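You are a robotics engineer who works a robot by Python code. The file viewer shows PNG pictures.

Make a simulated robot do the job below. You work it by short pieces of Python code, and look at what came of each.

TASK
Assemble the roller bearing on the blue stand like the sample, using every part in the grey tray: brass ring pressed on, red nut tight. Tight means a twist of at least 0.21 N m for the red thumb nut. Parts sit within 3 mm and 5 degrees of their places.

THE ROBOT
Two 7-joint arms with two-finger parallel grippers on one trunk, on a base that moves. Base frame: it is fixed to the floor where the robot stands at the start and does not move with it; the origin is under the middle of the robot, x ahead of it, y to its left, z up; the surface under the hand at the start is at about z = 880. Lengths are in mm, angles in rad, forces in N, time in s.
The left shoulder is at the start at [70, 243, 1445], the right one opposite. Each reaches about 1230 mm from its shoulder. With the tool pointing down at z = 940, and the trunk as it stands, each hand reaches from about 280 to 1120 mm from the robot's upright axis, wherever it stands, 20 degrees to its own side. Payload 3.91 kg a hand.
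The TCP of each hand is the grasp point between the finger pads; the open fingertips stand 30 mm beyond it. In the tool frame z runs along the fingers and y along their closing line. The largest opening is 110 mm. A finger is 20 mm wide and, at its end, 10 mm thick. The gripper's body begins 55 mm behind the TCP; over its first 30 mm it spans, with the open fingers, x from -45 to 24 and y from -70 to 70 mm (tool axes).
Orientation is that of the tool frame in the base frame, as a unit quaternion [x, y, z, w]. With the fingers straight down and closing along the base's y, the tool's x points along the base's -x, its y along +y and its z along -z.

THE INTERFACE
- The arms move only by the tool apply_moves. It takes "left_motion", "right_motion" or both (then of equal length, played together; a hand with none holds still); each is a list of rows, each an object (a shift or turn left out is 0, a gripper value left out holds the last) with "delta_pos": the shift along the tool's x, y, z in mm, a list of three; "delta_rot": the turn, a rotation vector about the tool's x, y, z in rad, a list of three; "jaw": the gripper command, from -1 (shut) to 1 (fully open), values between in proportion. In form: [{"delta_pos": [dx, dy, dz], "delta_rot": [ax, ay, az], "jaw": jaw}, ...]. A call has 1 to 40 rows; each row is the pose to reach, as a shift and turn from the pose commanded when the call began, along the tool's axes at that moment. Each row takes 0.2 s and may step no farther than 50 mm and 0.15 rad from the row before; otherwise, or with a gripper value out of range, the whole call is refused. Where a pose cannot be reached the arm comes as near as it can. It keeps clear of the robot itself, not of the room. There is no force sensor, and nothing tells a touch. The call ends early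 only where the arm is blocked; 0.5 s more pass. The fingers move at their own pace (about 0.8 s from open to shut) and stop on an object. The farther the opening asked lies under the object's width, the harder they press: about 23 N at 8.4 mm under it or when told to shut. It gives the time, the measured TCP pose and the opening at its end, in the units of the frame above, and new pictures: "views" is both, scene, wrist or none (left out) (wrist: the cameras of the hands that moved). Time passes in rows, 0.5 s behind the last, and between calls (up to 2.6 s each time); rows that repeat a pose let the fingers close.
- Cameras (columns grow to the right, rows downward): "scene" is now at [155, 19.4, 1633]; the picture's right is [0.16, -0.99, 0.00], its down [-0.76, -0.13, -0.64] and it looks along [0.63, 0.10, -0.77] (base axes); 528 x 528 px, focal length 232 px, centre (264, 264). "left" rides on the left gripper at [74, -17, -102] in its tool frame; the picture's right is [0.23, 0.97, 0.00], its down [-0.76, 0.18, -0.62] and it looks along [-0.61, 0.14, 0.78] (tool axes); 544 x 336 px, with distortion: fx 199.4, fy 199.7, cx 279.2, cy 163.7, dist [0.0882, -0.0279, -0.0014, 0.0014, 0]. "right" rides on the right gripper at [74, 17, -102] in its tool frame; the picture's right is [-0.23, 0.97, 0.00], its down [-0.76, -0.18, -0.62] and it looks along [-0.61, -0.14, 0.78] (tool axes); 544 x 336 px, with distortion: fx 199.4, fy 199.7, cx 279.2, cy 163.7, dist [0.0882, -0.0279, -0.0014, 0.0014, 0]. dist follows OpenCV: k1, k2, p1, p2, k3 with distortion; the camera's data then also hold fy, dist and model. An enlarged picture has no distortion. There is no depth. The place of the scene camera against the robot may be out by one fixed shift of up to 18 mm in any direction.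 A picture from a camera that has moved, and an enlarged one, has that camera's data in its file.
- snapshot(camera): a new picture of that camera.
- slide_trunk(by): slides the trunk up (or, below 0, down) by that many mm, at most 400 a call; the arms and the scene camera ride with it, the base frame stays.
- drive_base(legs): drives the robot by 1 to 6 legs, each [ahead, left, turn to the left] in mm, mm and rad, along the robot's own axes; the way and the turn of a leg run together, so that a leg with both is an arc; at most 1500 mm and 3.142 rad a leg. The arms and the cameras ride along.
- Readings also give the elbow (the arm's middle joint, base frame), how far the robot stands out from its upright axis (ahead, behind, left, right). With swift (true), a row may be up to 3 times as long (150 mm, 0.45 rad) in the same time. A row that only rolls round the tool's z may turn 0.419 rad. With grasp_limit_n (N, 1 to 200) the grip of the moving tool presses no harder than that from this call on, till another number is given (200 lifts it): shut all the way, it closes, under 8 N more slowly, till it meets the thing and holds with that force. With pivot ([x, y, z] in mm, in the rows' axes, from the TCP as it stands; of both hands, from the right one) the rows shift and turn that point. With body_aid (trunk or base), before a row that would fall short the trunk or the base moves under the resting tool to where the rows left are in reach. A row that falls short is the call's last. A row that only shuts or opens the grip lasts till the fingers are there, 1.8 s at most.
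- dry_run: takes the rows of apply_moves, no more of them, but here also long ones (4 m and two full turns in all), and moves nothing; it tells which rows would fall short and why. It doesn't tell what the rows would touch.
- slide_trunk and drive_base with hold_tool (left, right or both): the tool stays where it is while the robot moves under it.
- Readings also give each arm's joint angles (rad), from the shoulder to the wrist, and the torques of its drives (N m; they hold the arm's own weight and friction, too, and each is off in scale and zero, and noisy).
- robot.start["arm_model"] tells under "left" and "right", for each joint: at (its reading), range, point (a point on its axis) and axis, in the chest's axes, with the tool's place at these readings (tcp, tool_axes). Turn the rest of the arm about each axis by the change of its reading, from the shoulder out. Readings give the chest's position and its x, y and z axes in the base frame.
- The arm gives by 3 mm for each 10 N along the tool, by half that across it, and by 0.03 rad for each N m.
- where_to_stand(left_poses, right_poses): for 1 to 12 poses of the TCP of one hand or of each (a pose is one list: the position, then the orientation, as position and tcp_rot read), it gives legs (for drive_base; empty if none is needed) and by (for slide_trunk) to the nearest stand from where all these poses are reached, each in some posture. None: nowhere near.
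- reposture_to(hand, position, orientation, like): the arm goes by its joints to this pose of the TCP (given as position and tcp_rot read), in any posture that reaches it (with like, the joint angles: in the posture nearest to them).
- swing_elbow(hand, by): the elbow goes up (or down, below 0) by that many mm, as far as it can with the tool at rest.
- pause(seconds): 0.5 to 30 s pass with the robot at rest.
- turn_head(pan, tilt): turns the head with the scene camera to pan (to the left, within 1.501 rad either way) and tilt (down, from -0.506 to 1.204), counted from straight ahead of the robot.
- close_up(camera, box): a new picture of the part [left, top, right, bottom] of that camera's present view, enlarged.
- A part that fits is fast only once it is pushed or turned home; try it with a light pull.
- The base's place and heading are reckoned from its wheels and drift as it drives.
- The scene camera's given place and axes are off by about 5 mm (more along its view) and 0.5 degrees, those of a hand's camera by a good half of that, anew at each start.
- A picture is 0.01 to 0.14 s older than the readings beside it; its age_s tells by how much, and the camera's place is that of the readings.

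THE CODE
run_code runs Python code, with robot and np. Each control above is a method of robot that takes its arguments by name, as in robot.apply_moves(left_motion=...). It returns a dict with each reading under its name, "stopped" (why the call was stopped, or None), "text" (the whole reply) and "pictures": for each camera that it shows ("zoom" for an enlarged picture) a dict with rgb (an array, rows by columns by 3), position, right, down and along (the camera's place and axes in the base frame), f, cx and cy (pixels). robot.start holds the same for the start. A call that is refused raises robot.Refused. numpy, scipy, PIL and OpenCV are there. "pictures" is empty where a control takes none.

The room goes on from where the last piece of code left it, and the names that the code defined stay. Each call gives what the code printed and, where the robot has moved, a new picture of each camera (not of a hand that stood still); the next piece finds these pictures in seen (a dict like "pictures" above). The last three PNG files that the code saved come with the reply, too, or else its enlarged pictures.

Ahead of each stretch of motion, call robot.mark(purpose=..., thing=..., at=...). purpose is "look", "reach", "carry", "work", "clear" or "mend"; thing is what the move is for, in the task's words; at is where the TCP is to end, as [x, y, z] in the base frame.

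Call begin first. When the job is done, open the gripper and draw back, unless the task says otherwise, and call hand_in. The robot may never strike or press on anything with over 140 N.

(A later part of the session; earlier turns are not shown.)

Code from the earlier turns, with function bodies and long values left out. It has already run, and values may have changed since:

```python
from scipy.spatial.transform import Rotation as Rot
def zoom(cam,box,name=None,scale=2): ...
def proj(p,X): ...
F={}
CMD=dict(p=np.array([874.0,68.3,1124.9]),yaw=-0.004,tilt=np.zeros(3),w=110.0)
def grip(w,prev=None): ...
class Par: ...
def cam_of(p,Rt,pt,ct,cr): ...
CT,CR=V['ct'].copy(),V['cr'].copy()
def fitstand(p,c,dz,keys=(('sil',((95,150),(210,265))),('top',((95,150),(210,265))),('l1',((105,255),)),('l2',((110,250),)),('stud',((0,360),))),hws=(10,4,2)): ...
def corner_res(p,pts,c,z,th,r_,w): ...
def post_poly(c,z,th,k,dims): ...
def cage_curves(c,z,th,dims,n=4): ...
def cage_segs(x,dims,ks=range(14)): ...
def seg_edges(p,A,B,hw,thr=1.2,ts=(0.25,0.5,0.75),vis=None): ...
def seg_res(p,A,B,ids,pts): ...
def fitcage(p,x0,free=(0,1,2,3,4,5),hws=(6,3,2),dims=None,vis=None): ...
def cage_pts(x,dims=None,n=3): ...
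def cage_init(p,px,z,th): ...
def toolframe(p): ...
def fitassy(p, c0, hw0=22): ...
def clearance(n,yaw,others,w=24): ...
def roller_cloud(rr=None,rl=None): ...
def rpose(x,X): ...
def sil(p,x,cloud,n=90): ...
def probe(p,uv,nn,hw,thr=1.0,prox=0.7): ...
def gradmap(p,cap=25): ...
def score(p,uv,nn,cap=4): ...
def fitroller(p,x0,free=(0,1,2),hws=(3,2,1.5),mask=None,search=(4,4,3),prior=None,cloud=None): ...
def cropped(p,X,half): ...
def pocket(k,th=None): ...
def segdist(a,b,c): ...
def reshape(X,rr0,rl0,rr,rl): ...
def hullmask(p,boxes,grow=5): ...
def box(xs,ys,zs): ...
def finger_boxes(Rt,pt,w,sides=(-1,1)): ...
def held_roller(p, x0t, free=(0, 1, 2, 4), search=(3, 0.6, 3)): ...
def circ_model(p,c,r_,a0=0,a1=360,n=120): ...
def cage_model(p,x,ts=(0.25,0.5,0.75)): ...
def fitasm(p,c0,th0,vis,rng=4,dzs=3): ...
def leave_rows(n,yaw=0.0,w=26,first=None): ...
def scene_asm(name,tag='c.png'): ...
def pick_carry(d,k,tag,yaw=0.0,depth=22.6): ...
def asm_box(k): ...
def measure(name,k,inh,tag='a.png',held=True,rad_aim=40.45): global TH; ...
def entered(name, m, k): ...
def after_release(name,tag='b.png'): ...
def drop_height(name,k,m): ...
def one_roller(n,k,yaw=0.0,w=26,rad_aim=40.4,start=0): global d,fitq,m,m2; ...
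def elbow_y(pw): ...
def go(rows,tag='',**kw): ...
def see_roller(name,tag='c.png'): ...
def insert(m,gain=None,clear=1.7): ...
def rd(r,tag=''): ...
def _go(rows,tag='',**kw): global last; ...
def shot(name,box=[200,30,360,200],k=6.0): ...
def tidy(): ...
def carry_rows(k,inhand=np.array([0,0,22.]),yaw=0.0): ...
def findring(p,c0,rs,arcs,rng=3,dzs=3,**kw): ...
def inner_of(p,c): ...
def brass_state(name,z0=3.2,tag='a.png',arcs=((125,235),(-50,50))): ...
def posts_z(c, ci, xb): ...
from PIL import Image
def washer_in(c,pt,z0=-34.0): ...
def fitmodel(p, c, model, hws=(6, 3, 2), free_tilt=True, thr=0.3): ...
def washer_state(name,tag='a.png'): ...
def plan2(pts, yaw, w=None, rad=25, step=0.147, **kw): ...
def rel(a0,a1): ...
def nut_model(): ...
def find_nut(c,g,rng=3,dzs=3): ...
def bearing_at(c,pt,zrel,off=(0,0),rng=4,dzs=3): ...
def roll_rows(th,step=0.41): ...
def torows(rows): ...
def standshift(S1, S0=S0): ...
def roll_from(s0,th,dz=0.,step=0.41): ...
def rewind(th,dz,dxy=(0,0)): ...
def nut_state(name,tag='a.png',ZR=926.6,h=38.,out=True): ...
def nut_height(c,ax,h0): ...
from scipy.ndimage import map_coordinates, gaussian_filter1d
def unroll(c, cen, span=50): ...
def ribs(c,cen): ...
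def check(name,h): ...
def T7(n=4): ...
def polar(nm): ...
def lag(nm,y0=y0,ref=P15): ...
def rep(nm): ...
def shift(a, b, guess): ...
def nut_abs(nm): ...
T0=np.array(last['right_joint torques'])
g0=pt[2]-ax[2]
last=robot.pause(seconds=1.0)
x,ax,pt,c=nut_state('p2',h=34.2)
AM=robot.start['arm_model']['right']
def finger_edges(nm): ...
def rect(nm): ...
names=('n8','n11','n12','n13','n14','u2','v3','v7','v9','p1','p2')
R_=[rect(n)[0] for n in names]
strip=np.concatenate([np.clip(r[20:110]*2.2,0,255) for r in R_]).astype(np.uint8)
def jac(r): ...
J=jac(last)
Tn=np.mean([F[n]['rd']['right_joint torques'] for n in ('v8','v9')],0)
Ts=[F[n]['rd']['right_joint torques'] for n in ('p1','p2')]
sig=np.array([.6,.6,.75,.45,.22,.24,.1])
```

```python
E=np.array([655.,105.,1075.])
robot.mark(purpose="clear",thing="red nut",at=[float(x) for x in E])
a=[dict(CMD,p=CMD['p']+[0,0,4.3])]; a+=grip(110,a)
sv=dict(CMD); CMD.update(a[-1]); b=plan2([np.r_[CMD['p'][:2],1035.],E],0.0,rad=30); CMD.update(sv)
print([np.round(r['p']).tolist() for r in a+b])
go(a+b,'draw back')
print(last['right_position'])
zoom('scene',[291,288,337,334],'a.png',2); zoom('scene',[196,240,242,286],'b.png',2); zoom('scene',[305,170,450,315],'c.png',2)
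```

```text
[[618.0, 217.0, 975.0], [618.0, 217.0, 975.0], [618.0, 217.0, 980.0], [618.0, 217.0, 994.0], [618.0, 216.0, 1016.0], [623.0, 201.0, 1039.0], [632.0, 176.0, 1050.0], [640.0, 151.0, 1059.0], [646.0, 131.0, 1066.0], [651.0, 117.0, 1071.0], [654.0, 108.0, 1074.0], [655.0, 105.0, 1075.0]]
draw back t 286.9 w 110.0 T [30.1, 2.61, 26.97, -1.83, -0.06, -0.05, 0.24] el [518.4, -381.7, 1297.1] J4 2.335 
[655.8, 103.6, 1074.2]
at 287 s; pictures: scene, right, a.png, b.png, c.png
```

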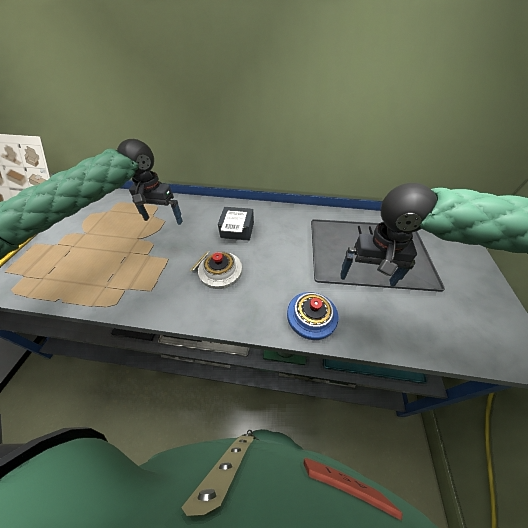

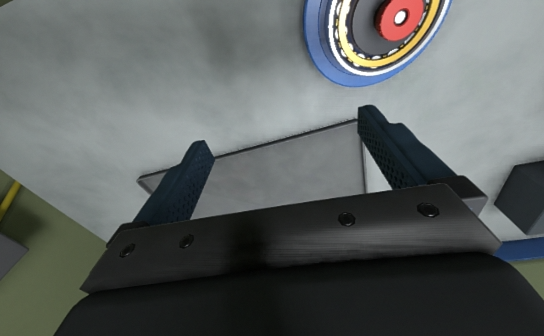

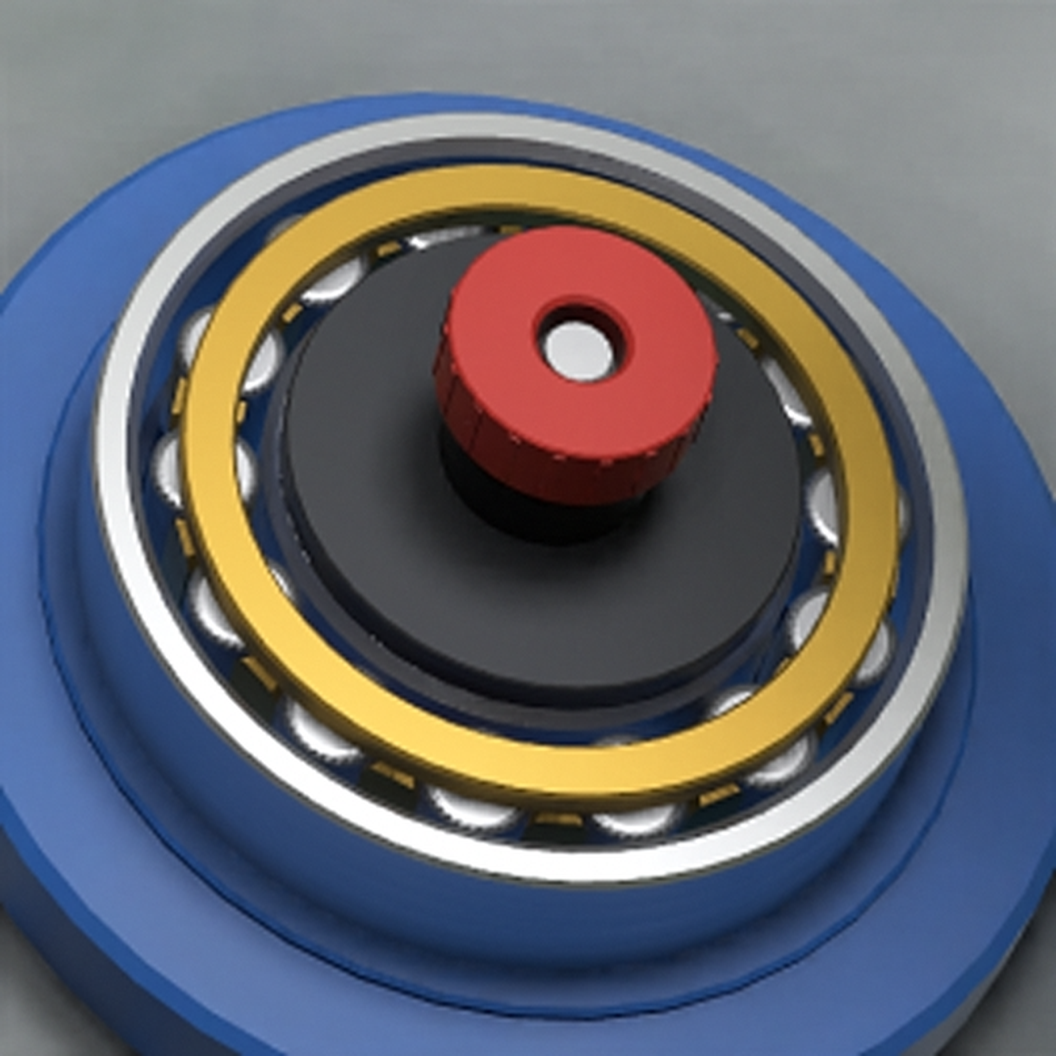

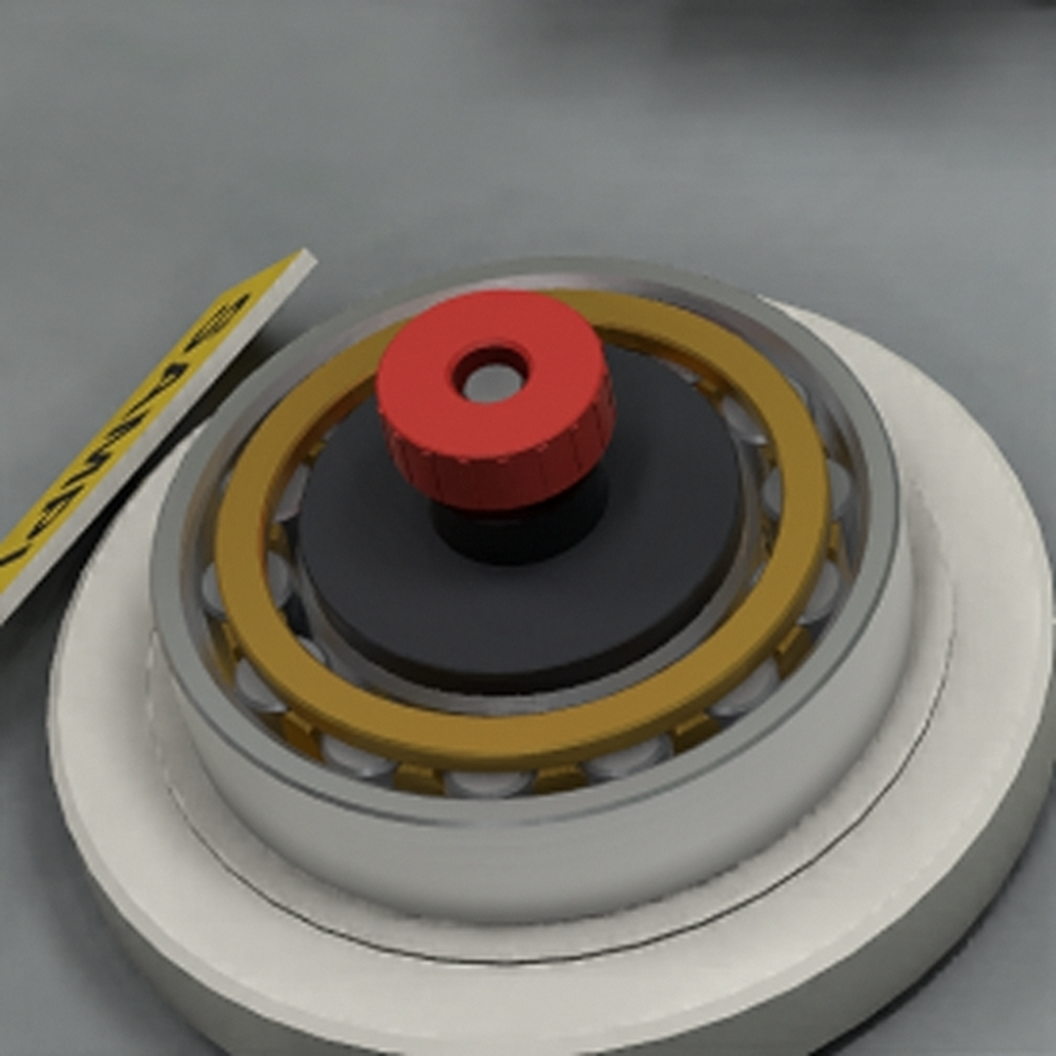

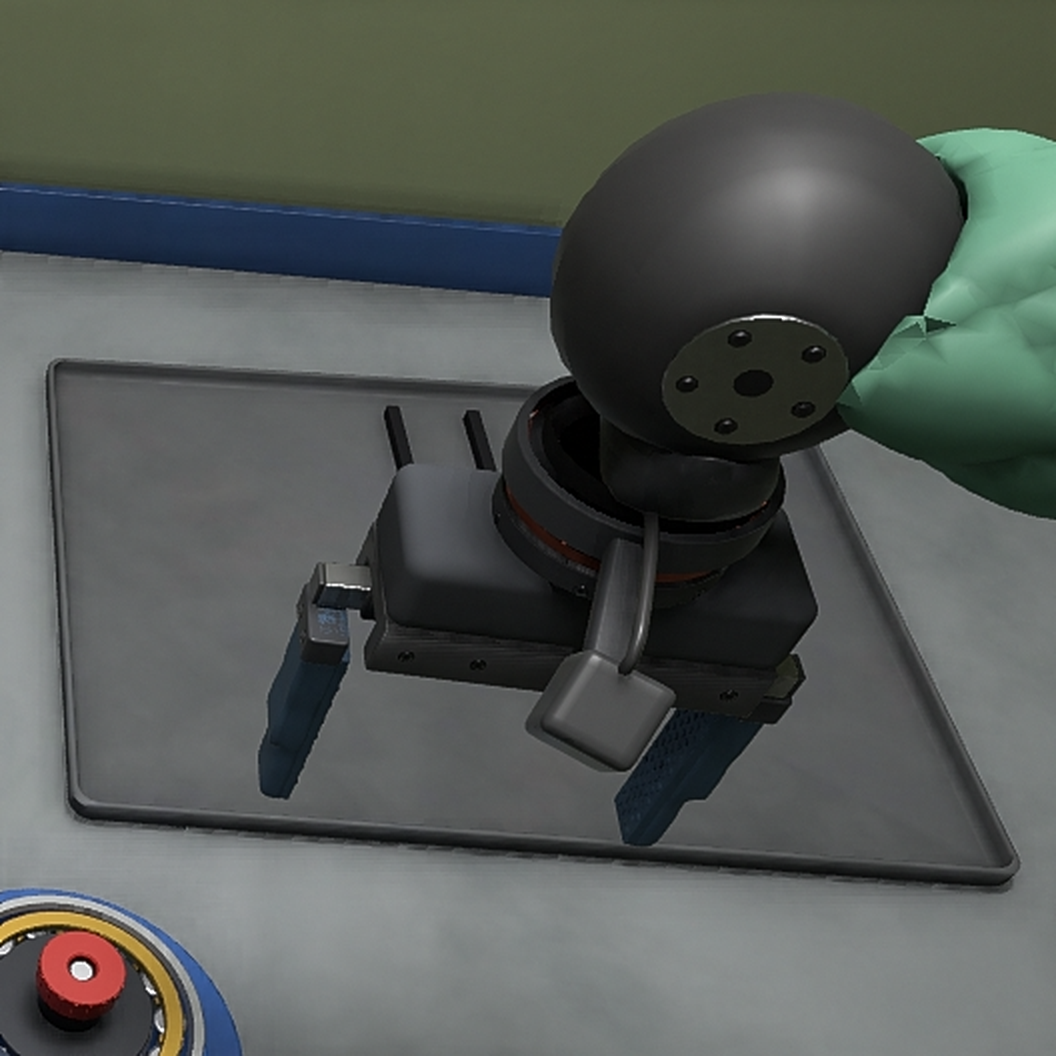

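Request:
hand_in()

```text
Handed in.
```

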